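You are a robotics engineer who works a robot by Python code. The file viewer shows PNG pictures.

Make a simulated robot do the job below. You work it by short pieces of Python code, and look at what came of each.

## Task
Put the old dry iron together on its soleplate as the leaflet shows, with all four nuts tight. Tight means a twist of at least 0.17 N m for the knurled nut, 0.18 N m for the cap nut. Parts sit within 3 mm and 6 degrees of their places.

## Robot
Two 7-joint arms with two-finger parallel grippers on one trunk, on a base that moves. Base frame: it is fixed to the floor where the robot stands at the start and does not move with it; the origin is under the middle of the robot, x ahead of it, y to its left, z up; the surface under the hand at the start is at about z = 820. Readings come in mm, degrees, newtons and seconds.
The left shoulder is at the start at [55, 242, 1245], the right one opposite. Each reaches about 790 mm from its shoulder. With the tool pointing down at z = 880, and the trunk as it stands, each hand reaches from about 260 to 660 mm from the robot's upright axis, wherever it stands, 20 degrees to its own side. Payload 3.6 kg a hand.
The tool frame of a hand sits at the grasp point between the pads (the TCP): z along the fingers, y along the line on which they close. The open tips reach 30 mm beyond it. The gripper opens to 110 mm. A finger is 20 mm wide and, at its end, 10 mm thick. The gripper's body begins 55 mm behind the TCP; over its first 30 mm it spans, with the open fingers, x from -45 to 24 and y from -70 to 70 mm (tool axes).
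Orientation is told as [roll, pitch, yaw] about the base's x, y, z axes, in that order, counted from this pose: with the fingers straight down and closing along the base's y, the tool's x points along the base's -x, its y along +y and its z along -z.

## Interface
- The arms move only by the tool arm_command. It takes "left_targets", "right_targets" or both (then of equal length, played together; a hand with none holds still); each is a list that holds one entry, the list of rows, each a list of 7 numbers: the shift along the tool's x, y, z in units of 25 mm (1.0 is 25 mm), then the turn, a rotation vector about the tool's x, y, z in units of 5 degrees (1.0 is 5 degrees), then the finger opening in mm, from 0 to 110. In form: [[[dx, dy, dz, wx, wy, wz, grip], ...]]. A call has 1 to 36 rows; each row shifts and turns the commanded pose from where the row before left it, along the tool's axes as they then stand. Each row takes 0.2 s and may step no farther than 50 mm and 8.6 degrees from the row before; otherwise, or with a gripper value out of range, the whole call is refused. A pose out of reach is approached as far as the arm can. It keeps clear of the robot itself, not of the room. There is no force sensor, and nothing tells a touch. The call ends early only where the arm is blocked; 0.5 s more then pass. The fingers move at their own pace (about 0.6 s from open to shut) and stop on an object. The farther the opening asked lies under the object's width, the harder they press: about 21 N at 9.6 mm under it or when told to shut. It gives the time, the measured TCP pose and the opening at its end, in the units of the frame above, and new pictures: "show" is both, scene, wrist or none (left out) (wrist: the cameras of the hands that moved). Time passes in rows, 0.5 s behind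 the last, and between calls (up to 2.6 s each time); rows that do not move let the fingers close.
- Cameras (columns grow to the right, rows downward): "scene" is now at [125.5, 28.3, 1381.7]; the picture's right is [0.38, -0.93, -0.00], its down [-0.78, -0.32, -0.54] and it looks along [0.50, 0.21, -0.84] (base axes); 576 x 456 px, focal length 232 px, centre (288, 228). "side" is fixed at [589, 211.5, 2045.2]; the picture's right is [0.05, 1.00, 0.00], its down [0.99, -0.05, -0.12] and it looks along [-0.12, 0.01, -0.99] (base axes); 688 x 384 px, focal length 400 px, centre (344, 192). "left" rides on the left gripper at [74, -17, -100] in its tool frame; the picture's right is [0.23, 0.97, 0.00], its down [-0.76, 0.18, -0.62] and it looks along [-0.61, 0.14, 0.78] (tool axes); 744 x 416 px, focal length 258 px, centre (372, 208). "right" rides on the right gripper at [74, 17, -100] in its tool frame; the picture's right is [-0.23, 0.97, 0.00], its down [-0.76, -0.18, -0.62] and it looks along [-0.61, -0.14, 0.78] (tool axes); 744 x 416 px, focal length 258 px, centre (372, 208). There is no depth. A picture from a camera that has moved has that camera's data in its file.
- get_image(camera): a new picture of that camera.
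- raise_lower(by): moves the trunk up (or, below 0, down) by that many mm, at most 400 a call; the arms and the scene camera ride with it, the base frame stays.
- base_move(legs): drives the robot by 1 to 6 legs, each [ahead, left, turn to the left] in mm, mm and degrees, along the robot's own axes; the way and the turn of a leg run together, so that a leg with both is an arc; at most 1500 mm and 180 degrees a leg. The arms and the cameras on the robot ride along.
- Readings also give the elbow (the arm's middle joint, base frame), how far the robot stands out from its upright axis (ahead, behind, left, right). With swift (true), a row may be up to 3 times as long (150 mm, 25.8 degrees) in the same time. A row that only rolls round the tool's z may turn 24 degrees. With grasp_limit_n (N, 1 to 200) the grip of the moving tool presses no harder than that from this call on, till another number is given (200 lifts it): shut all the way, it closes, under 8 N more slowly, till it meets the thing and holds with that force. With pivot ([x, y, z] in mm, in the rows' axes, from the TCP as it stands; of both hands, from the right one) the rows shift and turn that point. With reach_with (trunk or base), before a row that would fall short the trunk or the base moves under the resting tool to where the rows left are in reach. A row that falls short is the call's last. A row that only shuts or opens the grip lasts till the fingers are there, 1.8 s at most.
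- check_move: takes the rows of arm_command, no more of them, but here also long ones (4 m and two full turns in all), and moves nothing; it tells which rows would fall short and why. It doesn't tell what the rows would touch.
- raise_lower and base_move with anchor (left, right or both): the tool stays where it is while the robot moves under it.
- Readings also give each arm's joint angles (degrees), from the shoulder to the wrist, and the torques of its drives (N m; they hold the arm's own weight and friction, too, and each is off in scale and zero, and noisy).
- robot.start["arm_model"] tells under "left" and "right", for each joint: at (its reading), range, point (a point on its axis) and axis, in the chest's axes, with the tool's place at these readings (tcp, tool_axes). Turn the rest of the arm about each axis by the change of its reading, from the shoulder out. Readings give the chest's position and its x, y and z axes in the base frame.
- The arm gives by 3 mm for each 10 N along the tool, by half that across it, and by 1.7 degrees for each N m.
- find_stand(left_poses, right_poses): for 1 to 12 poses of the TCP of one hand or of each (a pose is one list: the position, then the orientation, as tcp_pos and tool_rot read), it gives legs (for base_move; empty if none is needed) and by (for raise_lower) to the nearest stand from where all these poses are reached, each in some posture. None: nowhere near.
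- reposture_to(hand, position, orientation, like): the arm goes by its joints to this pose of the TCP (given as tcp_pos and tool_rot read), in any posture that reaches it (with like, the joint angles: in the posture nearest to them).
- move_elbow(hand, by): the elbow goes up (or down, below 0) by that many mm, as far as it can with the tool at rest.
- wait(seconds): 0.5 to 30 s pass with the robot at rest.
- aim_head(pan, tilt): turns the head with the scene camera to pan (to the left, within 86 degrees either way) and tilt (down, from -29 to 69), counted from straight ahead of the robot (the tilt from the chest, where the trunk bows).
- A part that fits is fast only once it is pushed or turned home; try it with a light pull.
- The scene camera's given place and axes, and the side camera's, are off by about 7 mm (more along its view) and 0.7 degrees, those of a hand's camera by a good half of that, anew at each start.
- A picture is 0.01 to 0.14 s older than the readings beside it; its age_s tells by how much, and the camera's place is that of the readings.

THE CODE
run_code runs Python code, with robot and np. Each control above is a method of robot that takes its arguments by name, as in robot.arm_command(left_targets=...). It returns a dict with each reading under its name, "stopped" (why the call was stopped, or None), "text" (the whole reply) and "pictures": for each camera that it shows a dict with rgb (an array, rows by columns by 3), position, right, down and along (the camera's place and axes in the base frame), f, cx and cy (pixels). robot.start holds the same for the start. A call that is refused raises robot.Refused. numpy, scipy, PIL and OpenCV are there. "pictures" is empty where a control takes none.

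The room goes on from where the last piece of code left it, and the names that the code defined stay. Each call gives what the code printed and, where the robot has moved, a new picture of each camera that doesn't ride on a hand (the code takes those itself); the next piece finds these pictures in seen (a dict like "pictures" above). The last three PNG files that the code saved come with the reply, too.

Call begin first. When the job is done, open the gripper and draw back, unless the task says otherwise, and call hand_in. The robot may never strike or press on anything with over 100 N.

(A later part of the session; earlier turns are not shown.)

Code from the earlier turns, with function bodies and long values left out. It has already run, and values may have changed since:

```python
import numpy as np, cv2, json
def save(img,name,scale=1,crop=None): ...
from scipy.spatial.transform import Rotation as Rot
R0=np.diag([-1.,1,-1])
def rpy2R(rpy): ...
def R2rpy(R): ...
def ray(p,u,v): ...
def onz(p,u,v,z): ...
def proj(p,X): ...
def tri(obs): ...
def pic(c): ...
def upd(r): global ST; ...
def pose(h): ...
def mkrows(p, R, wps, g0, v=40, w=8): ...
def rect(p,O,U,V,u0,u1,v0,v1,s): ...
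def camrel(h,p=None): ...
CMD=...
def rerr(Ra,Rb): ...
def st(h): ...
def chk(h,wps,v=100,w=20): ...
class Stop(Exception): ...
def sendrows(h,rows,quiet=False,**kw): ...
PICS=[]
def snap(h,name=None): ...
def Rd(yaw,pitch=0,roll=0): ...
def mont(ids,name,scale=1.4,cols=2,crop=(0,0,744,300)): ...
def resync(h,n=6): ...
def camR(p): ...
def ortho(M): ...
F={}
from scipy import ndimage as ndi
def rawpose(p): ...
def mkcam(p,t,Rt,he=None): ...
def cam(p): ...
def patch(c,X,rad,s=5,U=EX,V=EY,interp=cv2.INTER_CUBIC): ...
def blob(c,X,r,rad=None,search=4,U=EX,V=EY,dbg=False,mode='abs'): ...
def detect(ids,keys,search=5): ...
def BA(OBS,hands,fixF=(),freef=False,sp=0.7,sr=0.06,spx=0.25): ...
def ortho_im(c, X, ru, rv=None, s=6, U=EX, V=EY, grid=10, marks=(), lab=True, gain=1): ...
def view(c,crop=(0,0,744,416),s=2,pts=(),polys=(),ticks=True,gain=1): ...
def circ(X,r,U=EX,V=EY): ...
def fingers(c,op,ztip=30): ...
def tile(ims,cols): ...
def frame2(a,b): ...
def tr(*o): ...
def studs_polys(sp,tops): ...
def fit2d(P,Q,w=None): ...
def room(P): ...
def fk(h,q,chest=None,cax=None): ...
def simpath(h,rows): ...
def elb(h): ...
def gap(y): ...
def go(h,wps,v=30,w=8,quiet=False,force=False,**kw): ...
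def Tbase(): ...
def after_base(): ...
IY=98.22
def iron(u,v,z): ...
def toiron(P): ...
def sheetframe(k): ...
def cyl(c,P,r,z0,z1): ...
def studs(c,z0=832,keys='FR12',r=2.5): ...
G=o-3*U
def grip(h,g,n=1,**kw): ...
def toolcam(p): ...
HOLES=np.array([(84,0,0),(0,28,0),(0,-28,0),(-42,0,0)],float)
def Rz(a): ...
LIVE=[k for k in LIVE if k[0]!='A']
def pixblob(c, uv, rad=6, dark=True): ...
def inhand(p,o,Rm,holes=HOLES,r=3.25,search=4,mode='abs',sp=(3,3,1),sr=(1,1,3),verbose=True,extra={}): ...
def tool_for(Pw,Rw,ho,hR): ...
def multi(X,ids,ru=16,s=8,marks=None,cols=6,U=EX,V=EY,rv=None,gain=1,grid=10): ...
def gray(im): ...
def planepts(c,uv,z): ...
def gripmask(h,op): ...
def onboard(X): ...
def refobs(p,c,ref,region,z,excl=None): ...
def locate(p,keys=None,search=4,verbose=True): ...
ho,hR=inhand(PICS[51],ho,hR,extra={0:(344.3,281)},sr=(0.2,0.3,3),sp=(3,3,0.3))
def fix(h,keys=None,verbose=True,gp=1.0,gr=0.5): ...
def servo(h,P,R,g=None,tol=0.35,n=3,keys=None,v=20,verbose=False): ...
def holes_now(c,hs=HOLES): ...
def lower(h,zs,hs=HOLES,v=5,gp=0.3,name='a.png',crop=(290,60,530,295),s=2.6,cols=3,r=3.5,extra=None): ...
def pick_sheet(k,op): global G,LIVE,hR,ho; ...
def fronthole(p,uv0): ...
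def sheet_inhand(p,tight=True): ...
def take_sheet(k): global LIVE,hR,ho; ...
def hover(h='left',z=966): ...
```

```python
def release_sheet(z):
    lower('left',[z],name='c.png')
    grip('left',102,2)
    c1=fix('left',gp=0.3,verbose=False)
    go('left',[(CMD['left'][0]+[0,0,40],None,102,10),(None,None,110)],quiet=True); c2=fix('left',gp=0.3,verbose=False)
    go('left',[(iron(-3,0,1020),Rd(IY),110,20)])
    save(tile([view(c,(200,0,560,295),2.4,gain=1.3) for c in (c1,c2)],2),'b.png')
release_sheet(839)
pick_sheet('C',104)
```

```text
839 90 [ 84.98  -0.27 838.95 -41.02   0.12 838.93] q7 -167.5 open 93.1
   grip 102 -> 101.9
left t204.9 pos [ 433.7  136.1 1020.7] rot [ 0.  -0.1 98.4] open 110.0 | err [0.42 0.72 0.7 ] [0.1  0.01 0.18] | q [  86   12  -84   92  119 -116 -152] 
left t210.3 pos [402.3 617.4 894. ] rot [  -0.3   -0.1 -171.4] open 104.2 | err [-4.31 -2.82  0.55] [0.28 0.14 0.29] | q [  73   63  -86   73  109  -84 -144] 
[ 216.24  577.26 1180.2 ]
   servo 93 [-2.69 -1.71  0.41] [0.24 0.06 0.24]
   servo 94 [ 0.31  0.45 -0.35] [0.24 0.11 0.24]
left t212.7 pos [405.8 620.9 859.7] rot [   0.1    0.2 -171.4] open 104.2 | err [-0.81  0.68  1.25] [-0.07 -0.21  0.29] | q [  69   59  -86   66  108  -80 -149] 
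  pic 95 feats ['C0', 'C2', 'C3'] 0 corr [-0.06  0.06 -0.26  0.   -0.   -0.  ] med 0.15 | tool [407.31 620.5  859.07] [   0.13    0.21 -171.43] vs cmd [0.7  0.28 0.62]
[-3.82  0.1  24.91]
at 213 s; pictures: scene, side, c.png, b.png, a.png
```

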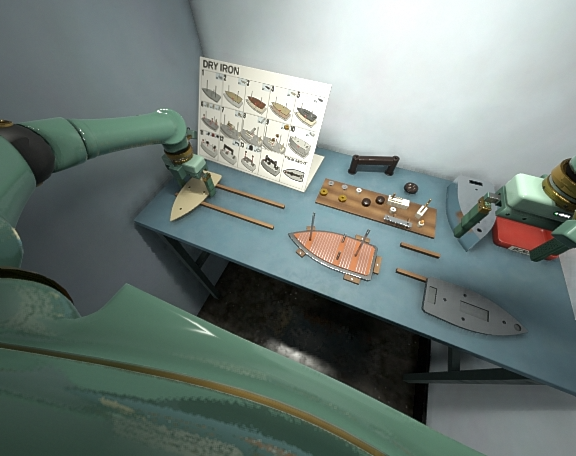

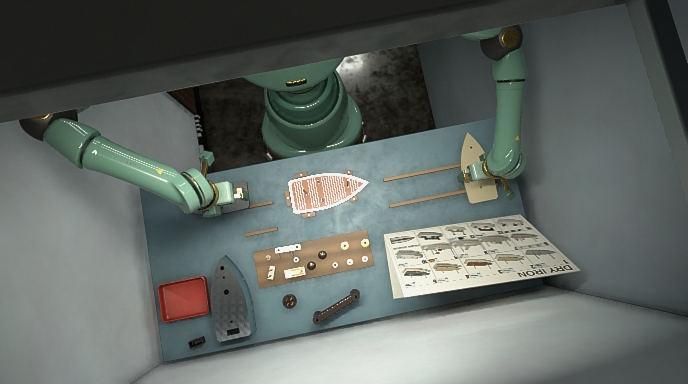

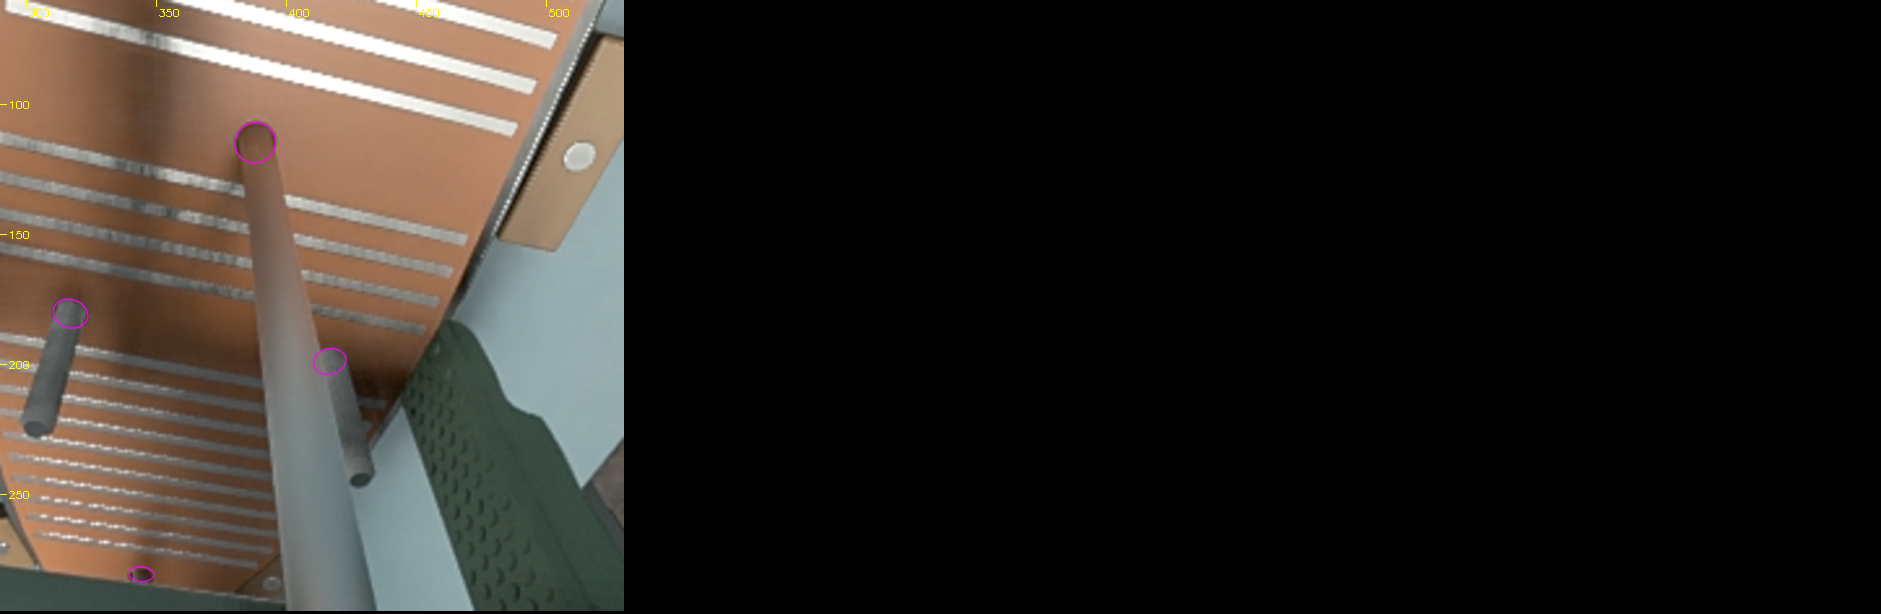

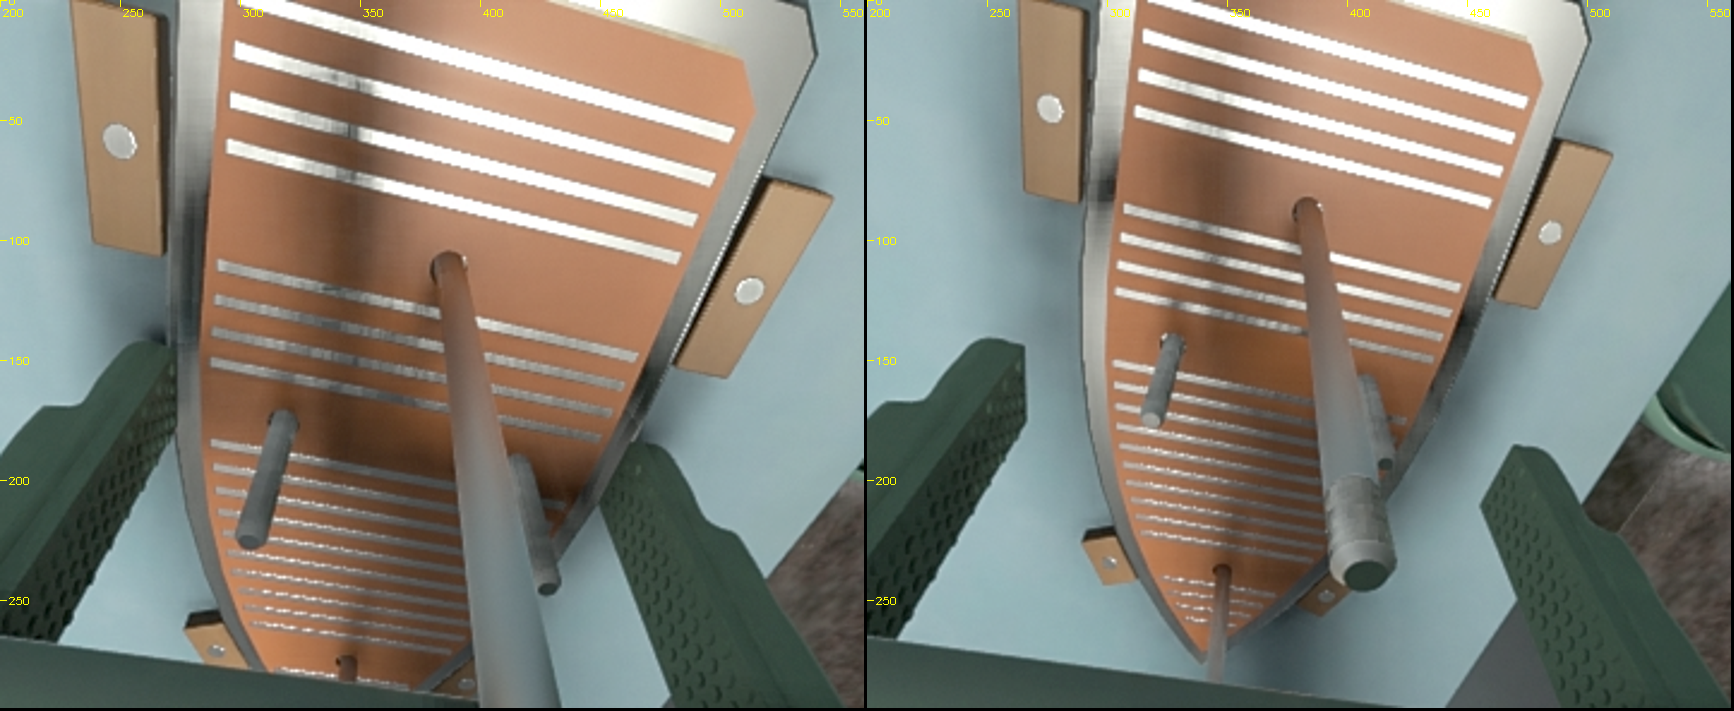

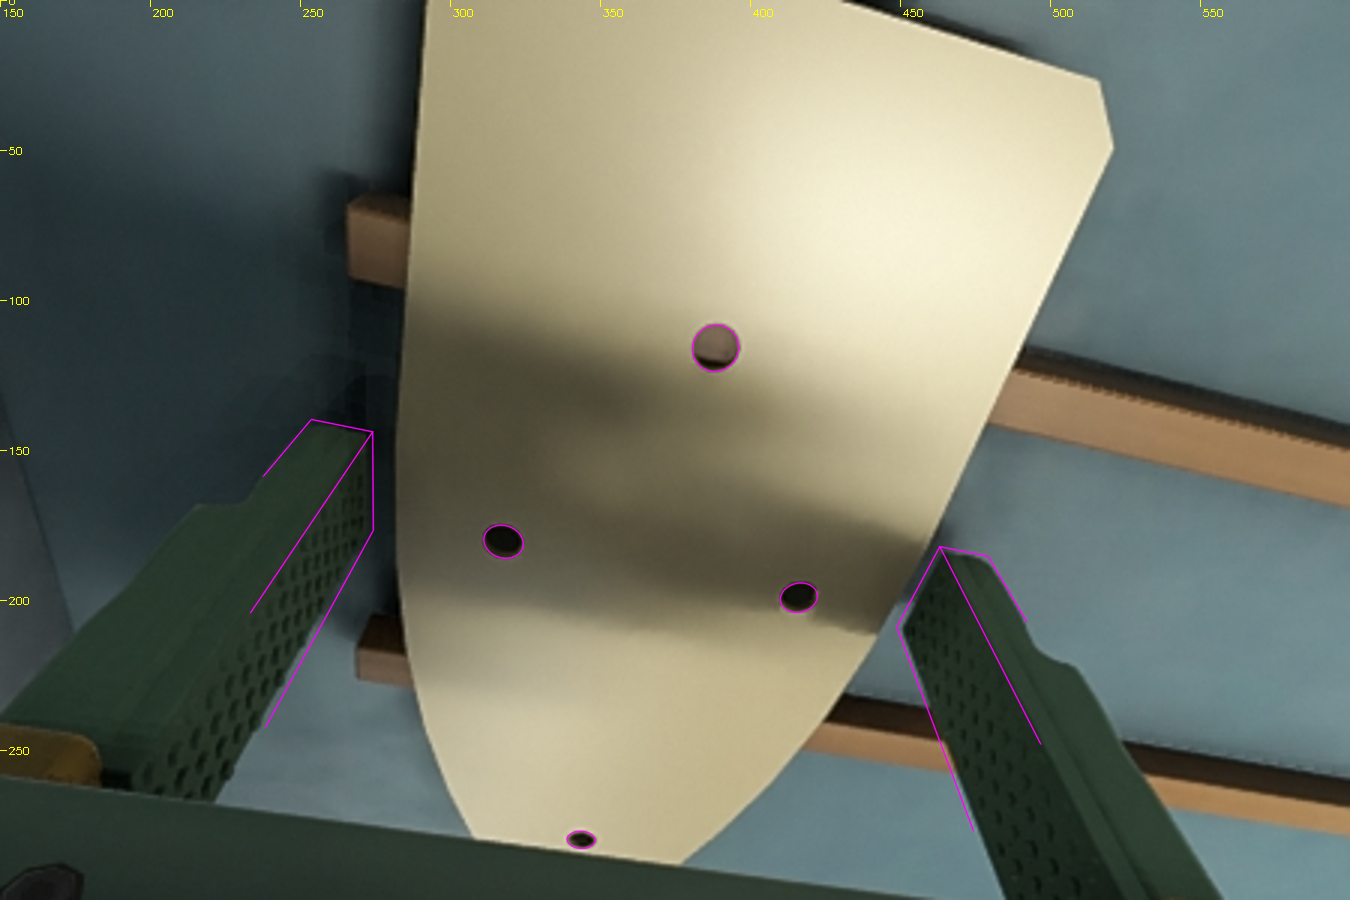

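```python
take_sheet('C'); hover()
```

```text
front hole [343.91 280.03]
   inhand [0, 2, 3] o [-3.87  0.09 25.01] rpy [-0.08 -0.13 -0.23] rms 0.12
   grip 98 -> 98.1
   grip 84 -> 93.3
   front hole [343.94 281.  ]
   inhand [0, 2] o [-4.48 -0.15 24.87] rpy [-0.12 -0.29  0.08] rms 0.03
left t215.7 pos [406.2 622.5 919.2] rot [   0.2    0.1 -171.4] open 93.3 | err [-0.41  2.28  0.75] [-0.14 -0.02  0.16] | q [  74   64  -84   74  111  -89 -143] 
   front hole [343.97 280.97]
   inhand [0, 2] o [-4.53 -0.06 24.88] rpy [-0.12 -0.28  0.05] rms 0.0
[433.37 134.03 990.9 ] [ 0.12  0.29 98.14]
left t222.9 pos [ 430.5  135.8 1017.1] rot [ 0.2  0.2 97.8] open 93.3 | err [-2.87  1.77  1.2 ] [ 0.08  0.09 -0.34] | q [  85   13  -84   92  118 -115 -153] 
  pic 98 feats [] 17 corr [-0.23  0.05 -0.35 -0.    0.01  0.01] med 0.12 | tool [ 431.32  135.92 1017.15] [ 0.23  0.29 97.88] vs cmd [-2.05  1.89  1.26]
  pic 99 feats [] 16 corr [-0.54  0.2  -0.32 -0.01  0.01  0.01] med 0.11 | tool [433.58 133.27 989.91] [ 0.15  0.31 97.87] vs cmd [ 0.21 -0.76 -0.99]
   servo 99 [ 0.21 -0.76 -0.99] [-0.02  0.03 -0.27]
  pic 100 feats ['S3'] 16 corr [-0.26  1.27 -0.28  0.01  0.02 -0.02] med 0.12 | tool [434.25 133.78 990.57] [ 0.23  0.28 97.92] vs cmd [ 0.88 -0.25 -0.33]
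   servo 100 [ 0.88 -0.25 -0.33] [-0.    0.11 -0.22]
[[ 83.63  -1.12 965.7 ]
 [ -0.26  27.2  965.73]
 [ -0.47 -28.8  965.62]
 [-42.37  -0.64 965.66]]
at 225 s; pictures: scene, side, a.png, b.png
```

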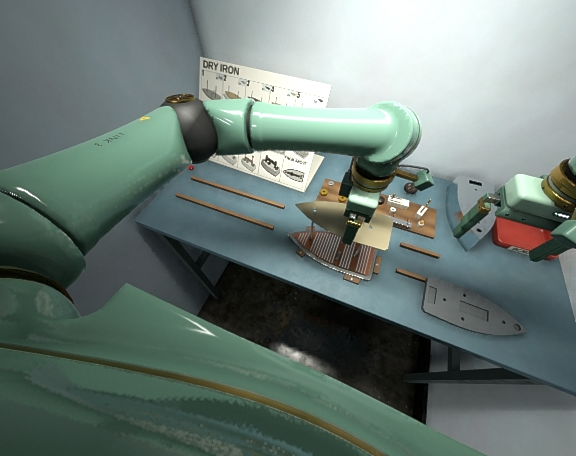

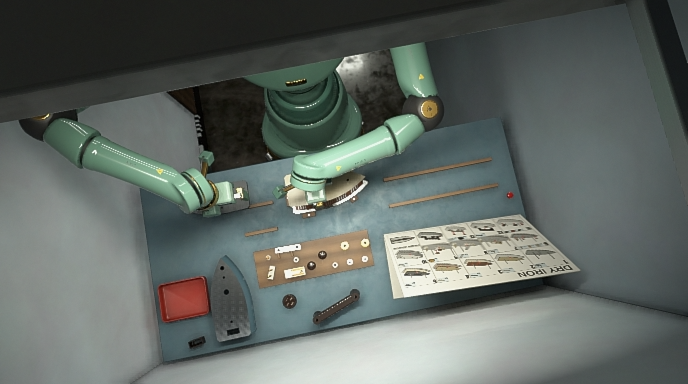

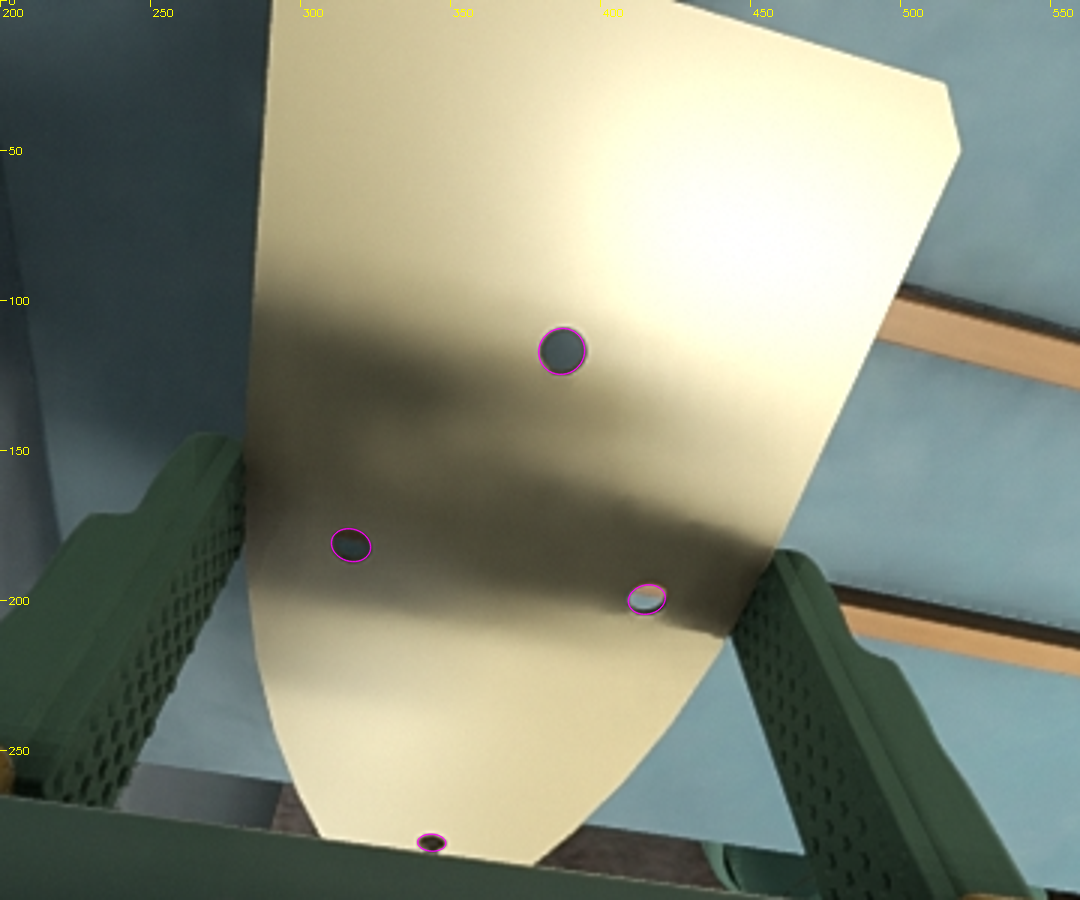

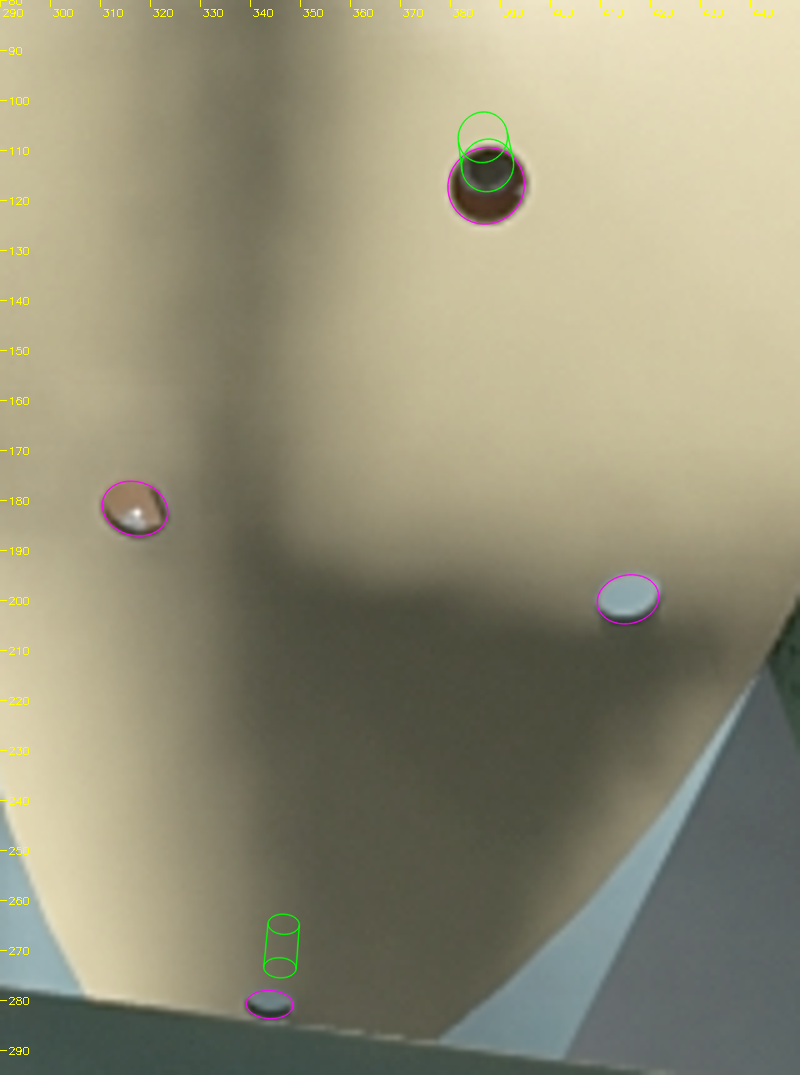

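```python
P1,R1=tool_for(iron(0,0,966),Rz(IY),ho,hR)
CMD['left']=[P1+0.5*(CMD['left'][0]-P1),R1.copy()]
lower('left',[962,957,951],v=2,crop=(300,90,440,295),s=4.4,cols=3)
```

```text
962 101 [ 83.47  -1.41 963.01 -42.53  -0.95 962.98] q7 -155.7 open 93.3
957 102 [ 83.37  -0.06 956.23 -42.62  -0.88 956.15] q7 -155.5 open 93.3
951 103 [ 84.66  -0.63 951.71 -41.34  -1.21 951.67] q7 -156.1 open 93.3
at 228 s; pictures: scene, side, a.png
```

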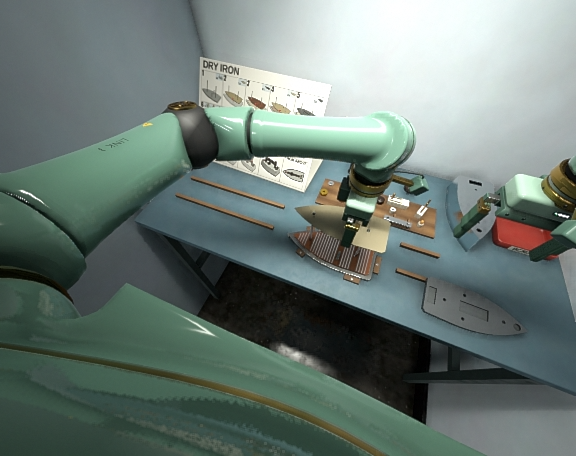

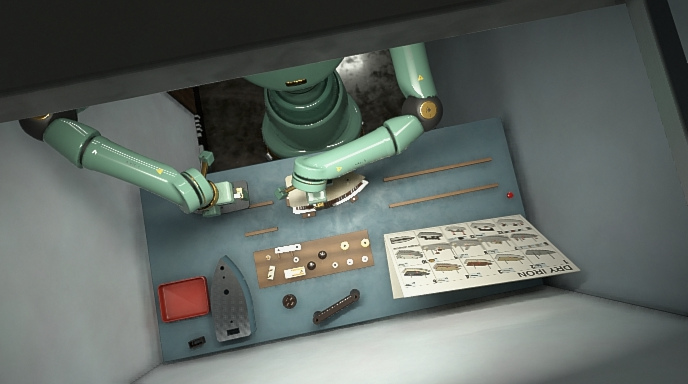

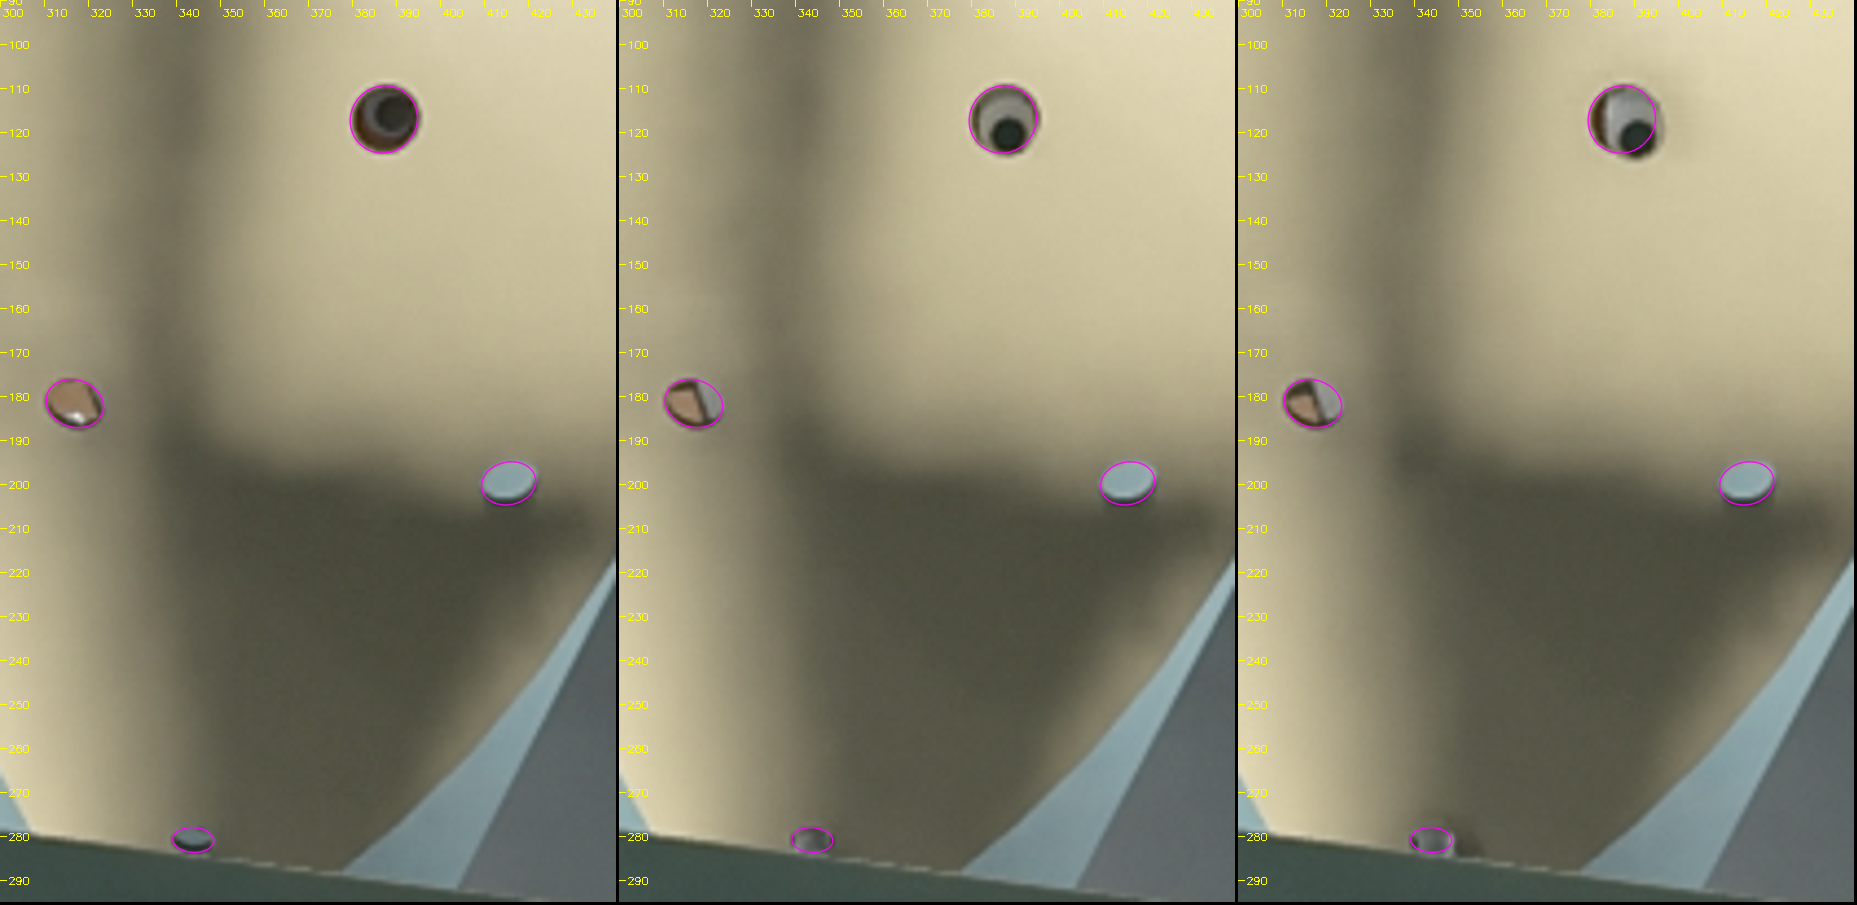

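```python
lower('left',[930,905,882,871,860,848])
```

```text
930 104 [ 85.03   1.07 930.4  -40.97   0.39 930.41] q7 -157.5 open 93.3
905 105 [ 85.05   0.35 905.8  -40.95   0.75 906.08] q7 -160.3 open 93.3
882 106 [ 84.91   0.54 880.99 -41.09   0.77 881.22] q7 -162.7 open 93.3
871 107 [ 84.31   0.16 871.01 -41.68   0.53 871.18] q7 -163.8 open 93.3
860 108 [ 83.63  -0.05 860.3  -42.37   0.12 860.45] q7 -165.1 open 93.3
848 109 [ 84.64  -0.29 847.19 -41.36  -0.09 847.33] q7 -166.7 open 93.3
at 235 s; pictures: scene, side, a.png
```

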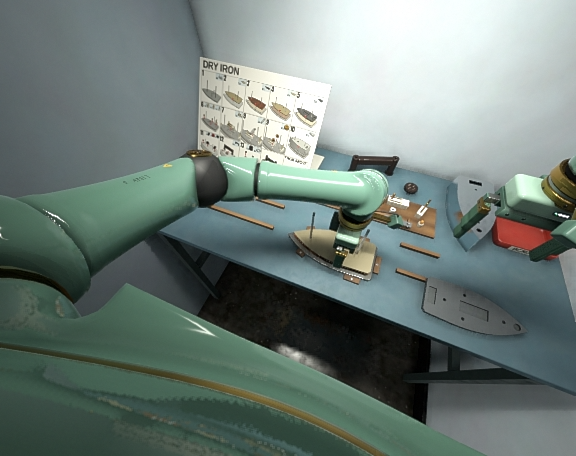

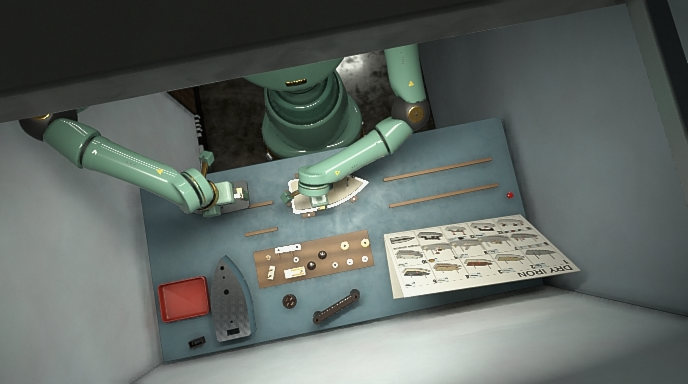

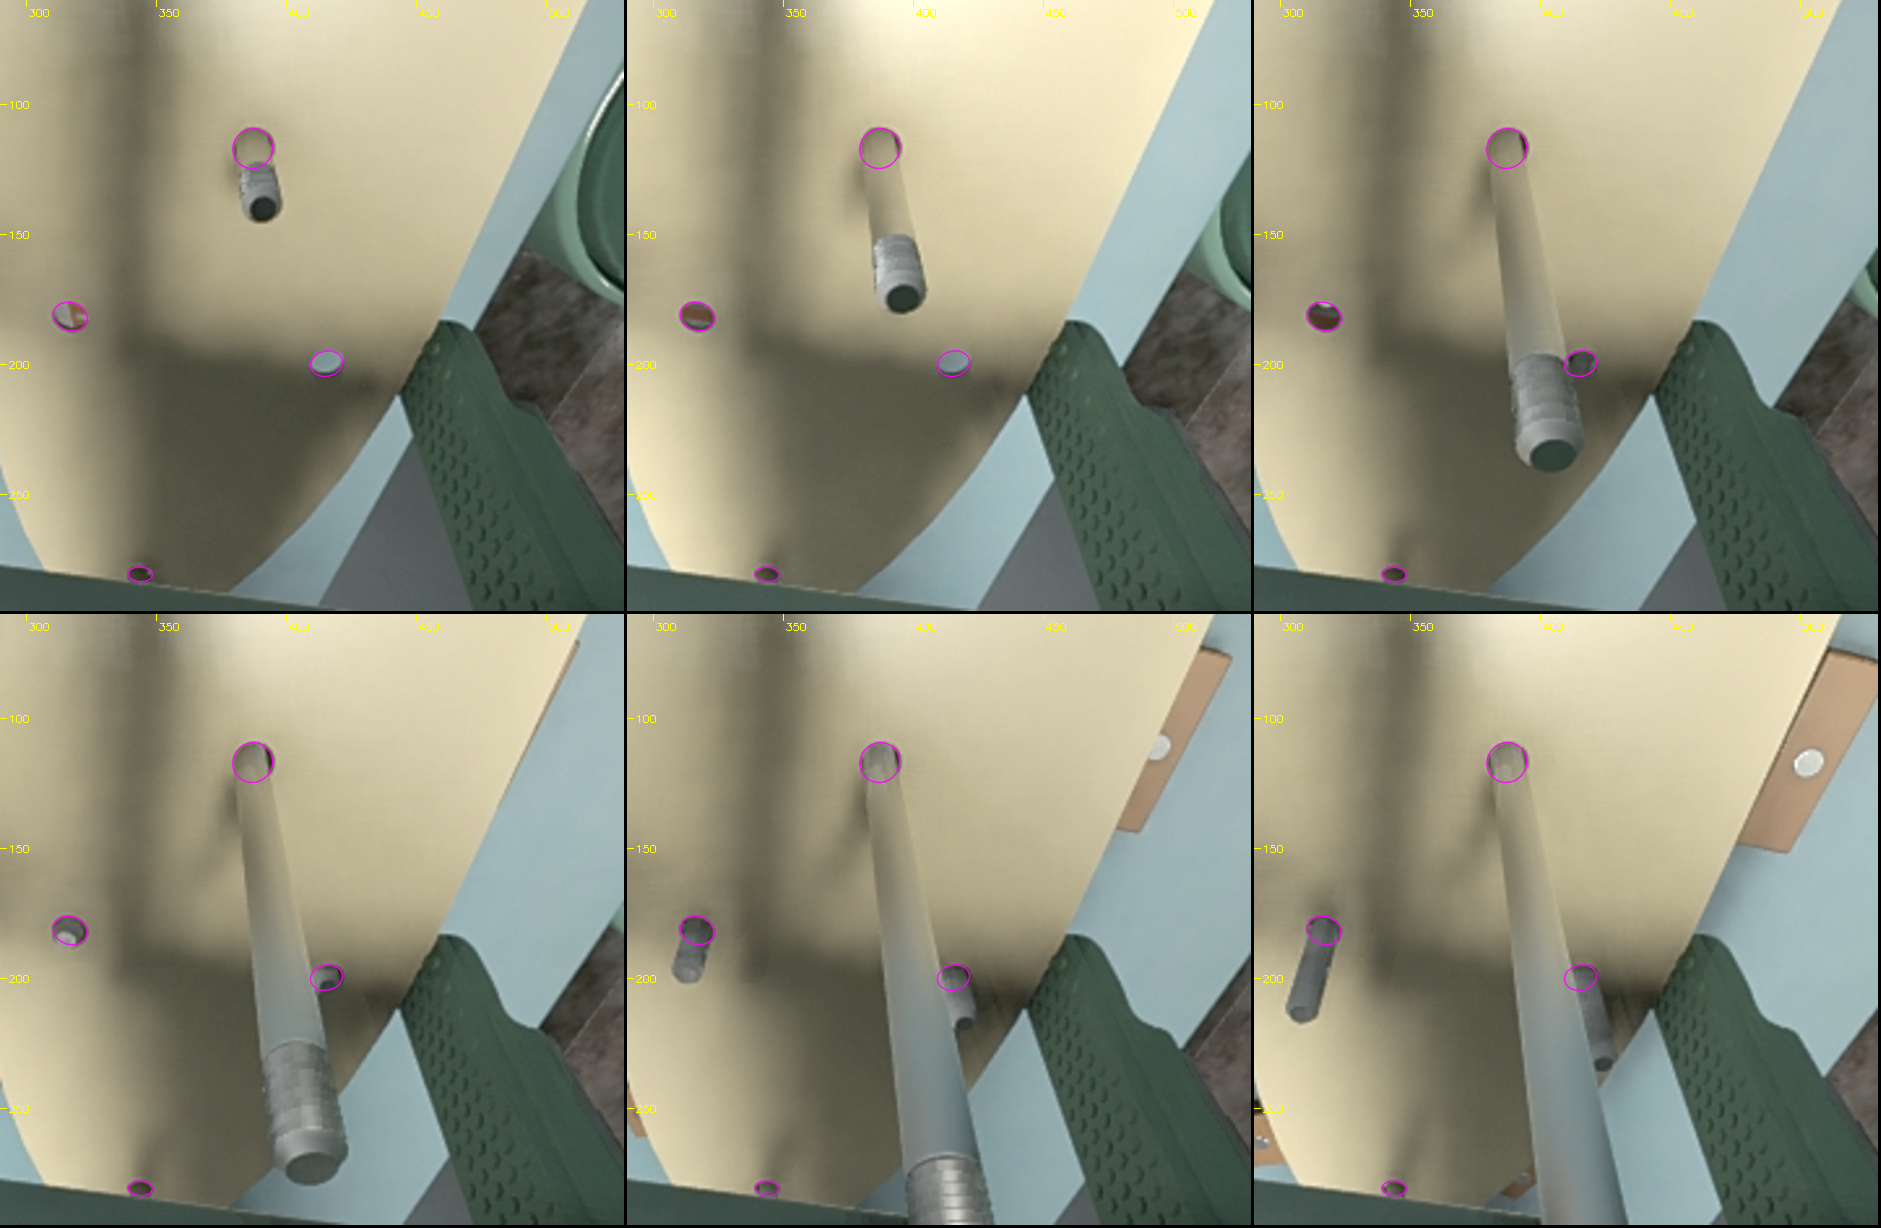

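```python
release_sheet(840.3)
go('left',[([430,280,1040],Rd(-200),110),([440,380,1060],Rd(-100),110)]);print(elb('left'))
def fit3d(A,B):
    A=np.array(A,float);B=np.array(B,float);a,b=A.mean(0),B.mean(0)
    U_,S_,Vt=np.linalg.svd((B-b).T@(A-a));M=U_@np.diag([1,1,np.linalg.det(U_@Vt)])@Vt
    return b-M@a,M,B-(A@M.T+b-M@a)
PO,PR,e=fit3d(HOLES,[F['P0'],F['P2'],F['P1'],F['P3']]);print(PO,Rot.from_matrix(PR).as_euler('xyz',degrees=True),e)
save(tile([ortho_im(cam(i),PO+PR[:,0]*20,120,62,5,PR[:,0],PR[:,1],gain=1.6) for i in (31,22,29)],3),'a.png')
save(tile([view(cam(35),(270,0,420,90),7,gain=2),view(cam(34),(330,0,480,90),7,gain=2),view(cam(2),(0,0,150,110),6,gain=1.5),view(cam(4),(0,0,230,130),4.5,gain=1.5)],2),'c.png')
```

```text
840.3 110 [ 84.26  -0.63 839.73 -41.74  -0.61 839.91] q7 -167.5 open 93.3
   grip 102 -> 102.0
left t239.7 pos [ 430.5  135.6 1021.3] rot [-0.3 -0.3 98. ] open 110.3 | err [-2.78  0.22  1.3 ] [ 0.34 -0.25 -0.22] | q [  86   12  -84   92  119 -116 -152] 
left t244.8 pos [ 438.1  380.  1059.8] rot [  0.1   0.2 -99.8] open 110.3 | err [-1.9  0.  -0.2] [ 0.18 -0.13  0.2 ] | q [ 107   47 -104  100  127 -100  -26] 
[ 287.6   522.02 1282.6 ]
[ 439.45 -165.37  837.12] [  6.37   1.95 -82.38] [[-0.02  0.2   0.01]
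 [-0.05 -0.05 -0.01]
 [ 0.05 -0.02  0.  ]
 [ 0.01 -0.13 -0.  ]]
at 245 s; pictures: scene, side, b.png, a.png
```

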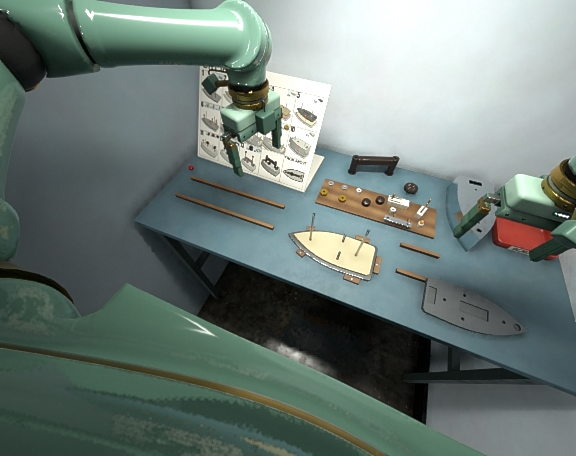

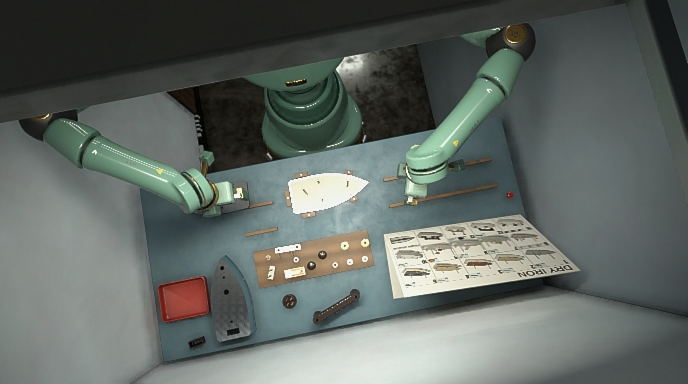

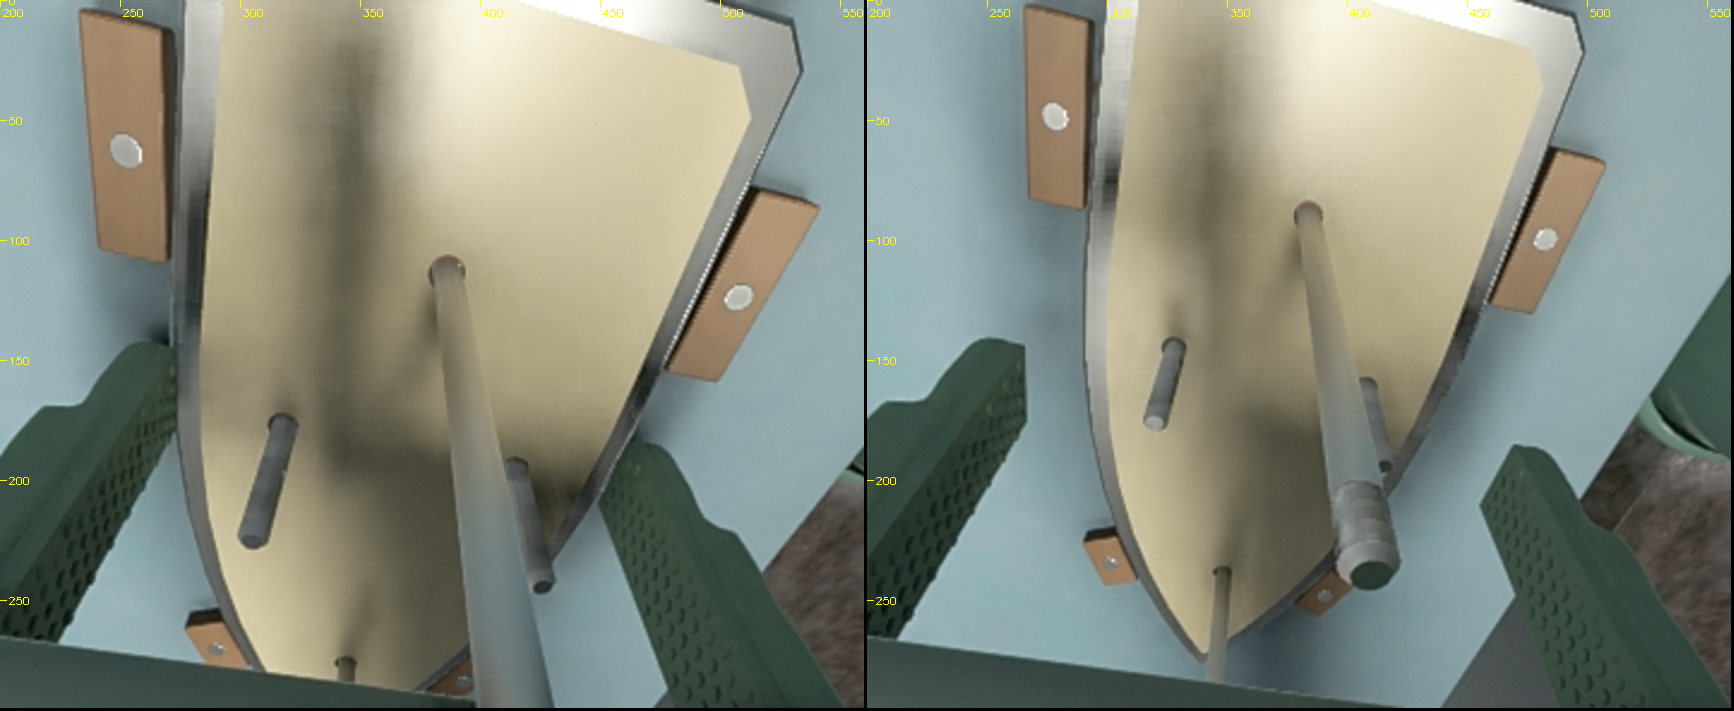

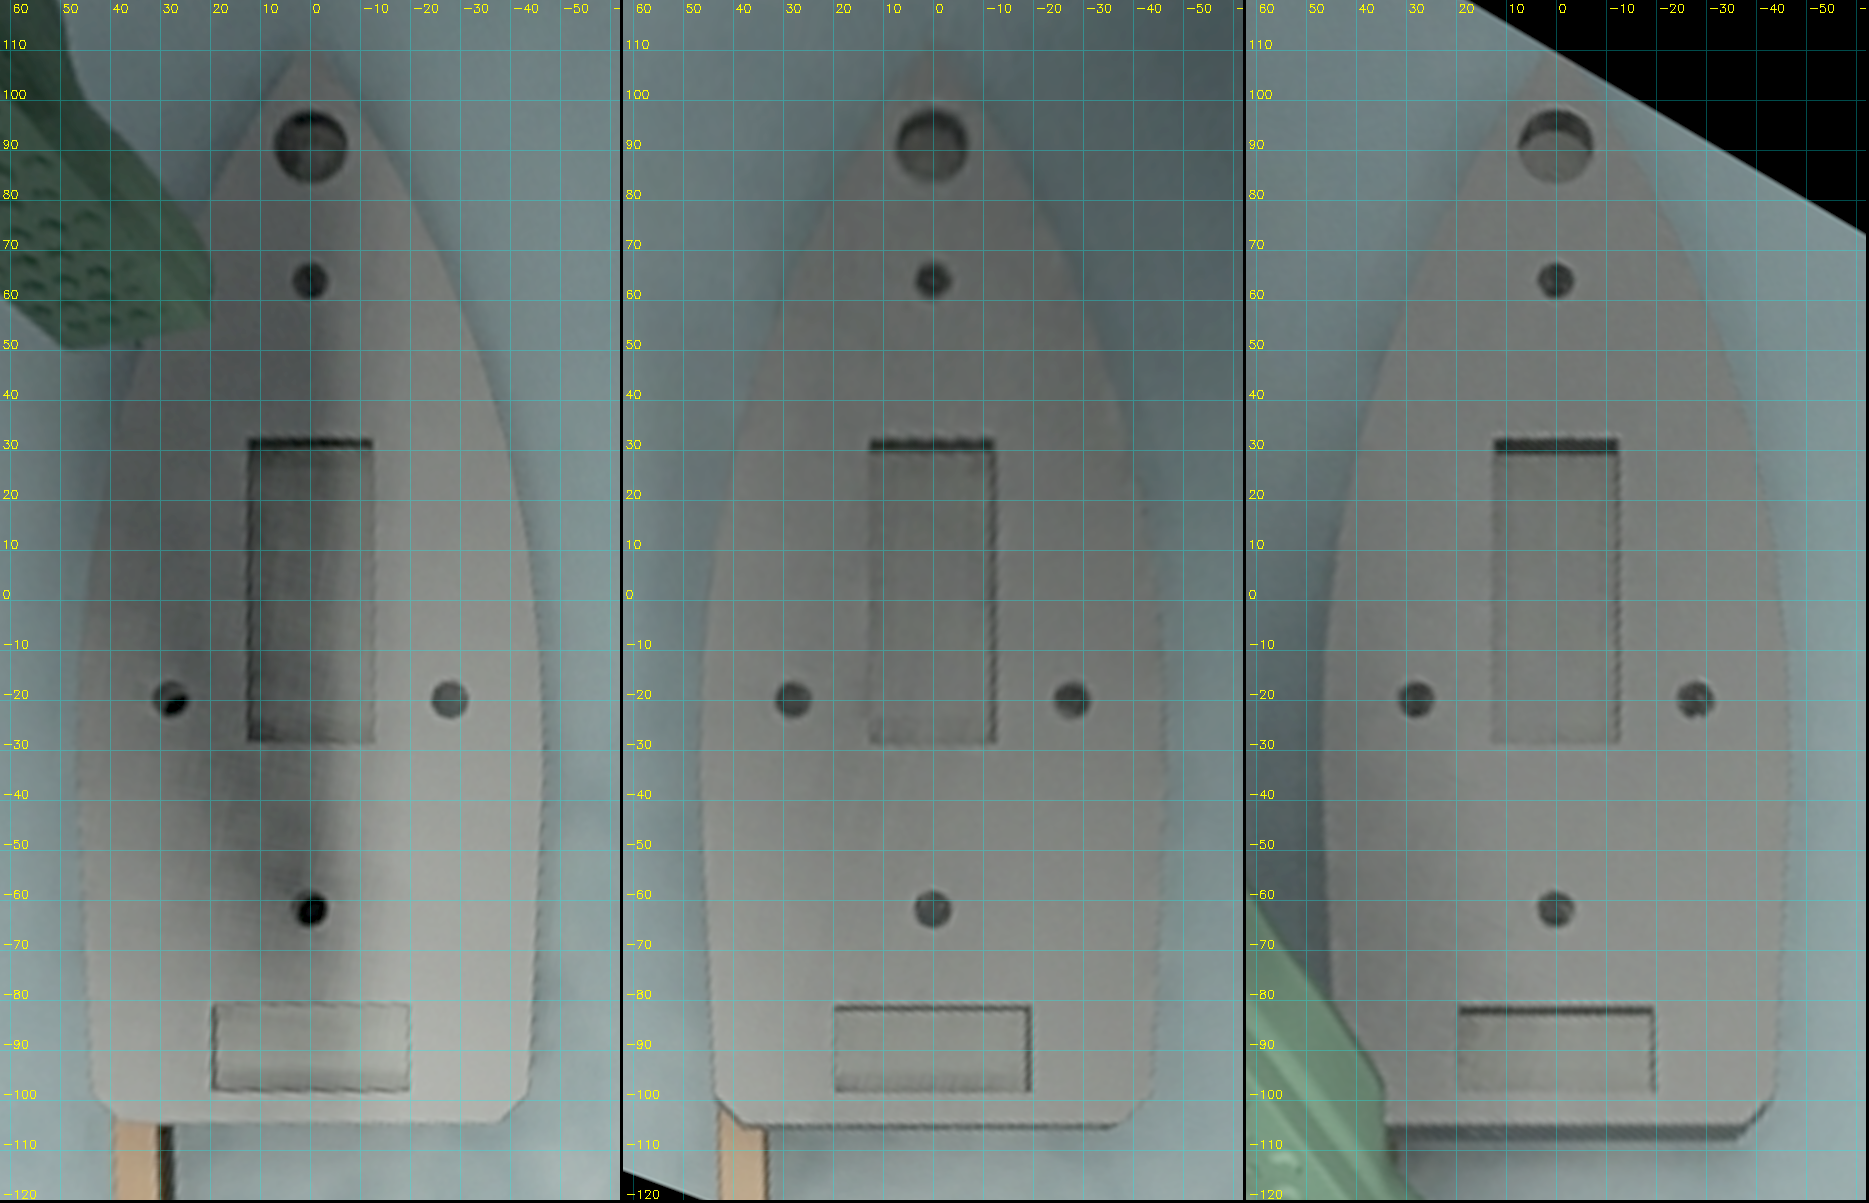

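```python
r=upd(robot.base_move(legs=[[0,60,0]])); after_base()
save(tile([view(cam(30),(50,110,90,140),12),view(cam(31),(50,95,90,125),12),view(cam(22),(470,0,530,40),9,gain=1.5),view(cam(31),(400,200,470,250),7,gain=1.5)],2),'a.png')
LIVE=['S0','S1','S2','S3','S4','P0','P1','P2','P3']
RG=PR@R0
G=PO+PR@np.array([7,0,23.]);print(G,R2rpy(RG))
path=[([440,-120,1000],Rd(-40),110),(G+PR[:,2]*70,RG,110),(G,None,110),(G+[0,0,160],Rd(-82),110),([430,0,1020],Rd(-172),110),(iron(7,0,1020),Rd(IY),110),(iron(7,0,870),None,110)]
r=chk('right',path)
rows,*_=mkrows(*CMD['right'],path,110,50,10)
for q,e in simpath('right',rows)[::2]: print(q.round(),e.round())
```

```text
left t246.3 pos [ 430.1  438.8 1061.3] rot [  0.    0.2 -99.9] open 110.3 | err [0. 0. 0.] [0. 0. 0.] | q [ 107   47 -104  100  127 -100  -26] 
[ 289.05  579.8  1282.  ]
right t246.3 pos [ 460.3  -42.2 1052.8] rot [ 0.2 -0.1  7.8] open 110.3 | err [0. 0. 0.] [0. 0. 0.] | q [ 115   48 -115  109 -108   90 -149] 
[ 273.25 -329.85 1309.1 ]
[-19.5, 130.6, 8.1] [557.0, 282.0, 521.0, 532.0] [18.7, 133.2, 1249.1] None
[ 437.96 -173.42  859.73] [  6.37   1.95 -82.38]
every row is in reach
[ 114.   51. -116.  111. -110.   90. -141.] [ 264. -340. 1302.]
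[ 111.   57. -116.  113. -113.   89. -124.] [ 244. -360. 1287.]
[ 109.   62. -117.  114. -116.   88. -107.] [ 221. -378. 1272.]
[ 104.   67. -116.  115. -120.   82.  -91.] [ 199. -391. 1255.]
[  99.   72. -116.  115. -123.   76.  -74.] [ 179. -401. 1241.]
[  91.   70. -116.  111. -125.   66.  -62.] [ 184. -398. 1224.]
[  93.   69. -117.  110. -123.   69.  -63.] [ 191. -395. 1227.]
[ 105.   71. -115.  113. -120.   86.  -72.] [ 180. -400. 1255.]
[ 109.   69. -113.  115. -118.   94.  -63.] [ 191. -395. 1268.]
[ 106.   64. -110.  116. -119.   94.  -37.] [ 217. -381. 1267.]
[ 103.   58. -106.  116. -120.   95.  -11.] [ 243. -363. 1264.]
[ 100.   52. -102.  116. -121.   97.   14.] [ 269. -342. 1258.]
[  97.   46.  -99.  114. -123.   99.   38.] [ 293. -317. 1250.]
[  95.   40.  -95.  111. -125.  102.   60.] [ 312. -293. 1240.]
[  92.   35.  -92.  108. -127.  105.   81.] [ 328. -267. 1230.]
[  90.   29.  -89.  104. -130.  108.  101.] [ 341. -238. 1219.]
[  88.   23.  -87.  100. -134.  112.  120.] [ 352. -208. 1208.]
[  81.   20.  -87.   96. -139.  108.  131.] [ 350. -191. 1173.]
[  70.   17.  -90.   87. -144.   98.  131.] [ 333. -178. 1117.]
at 246 s; pictures: scene, side, a.png
```

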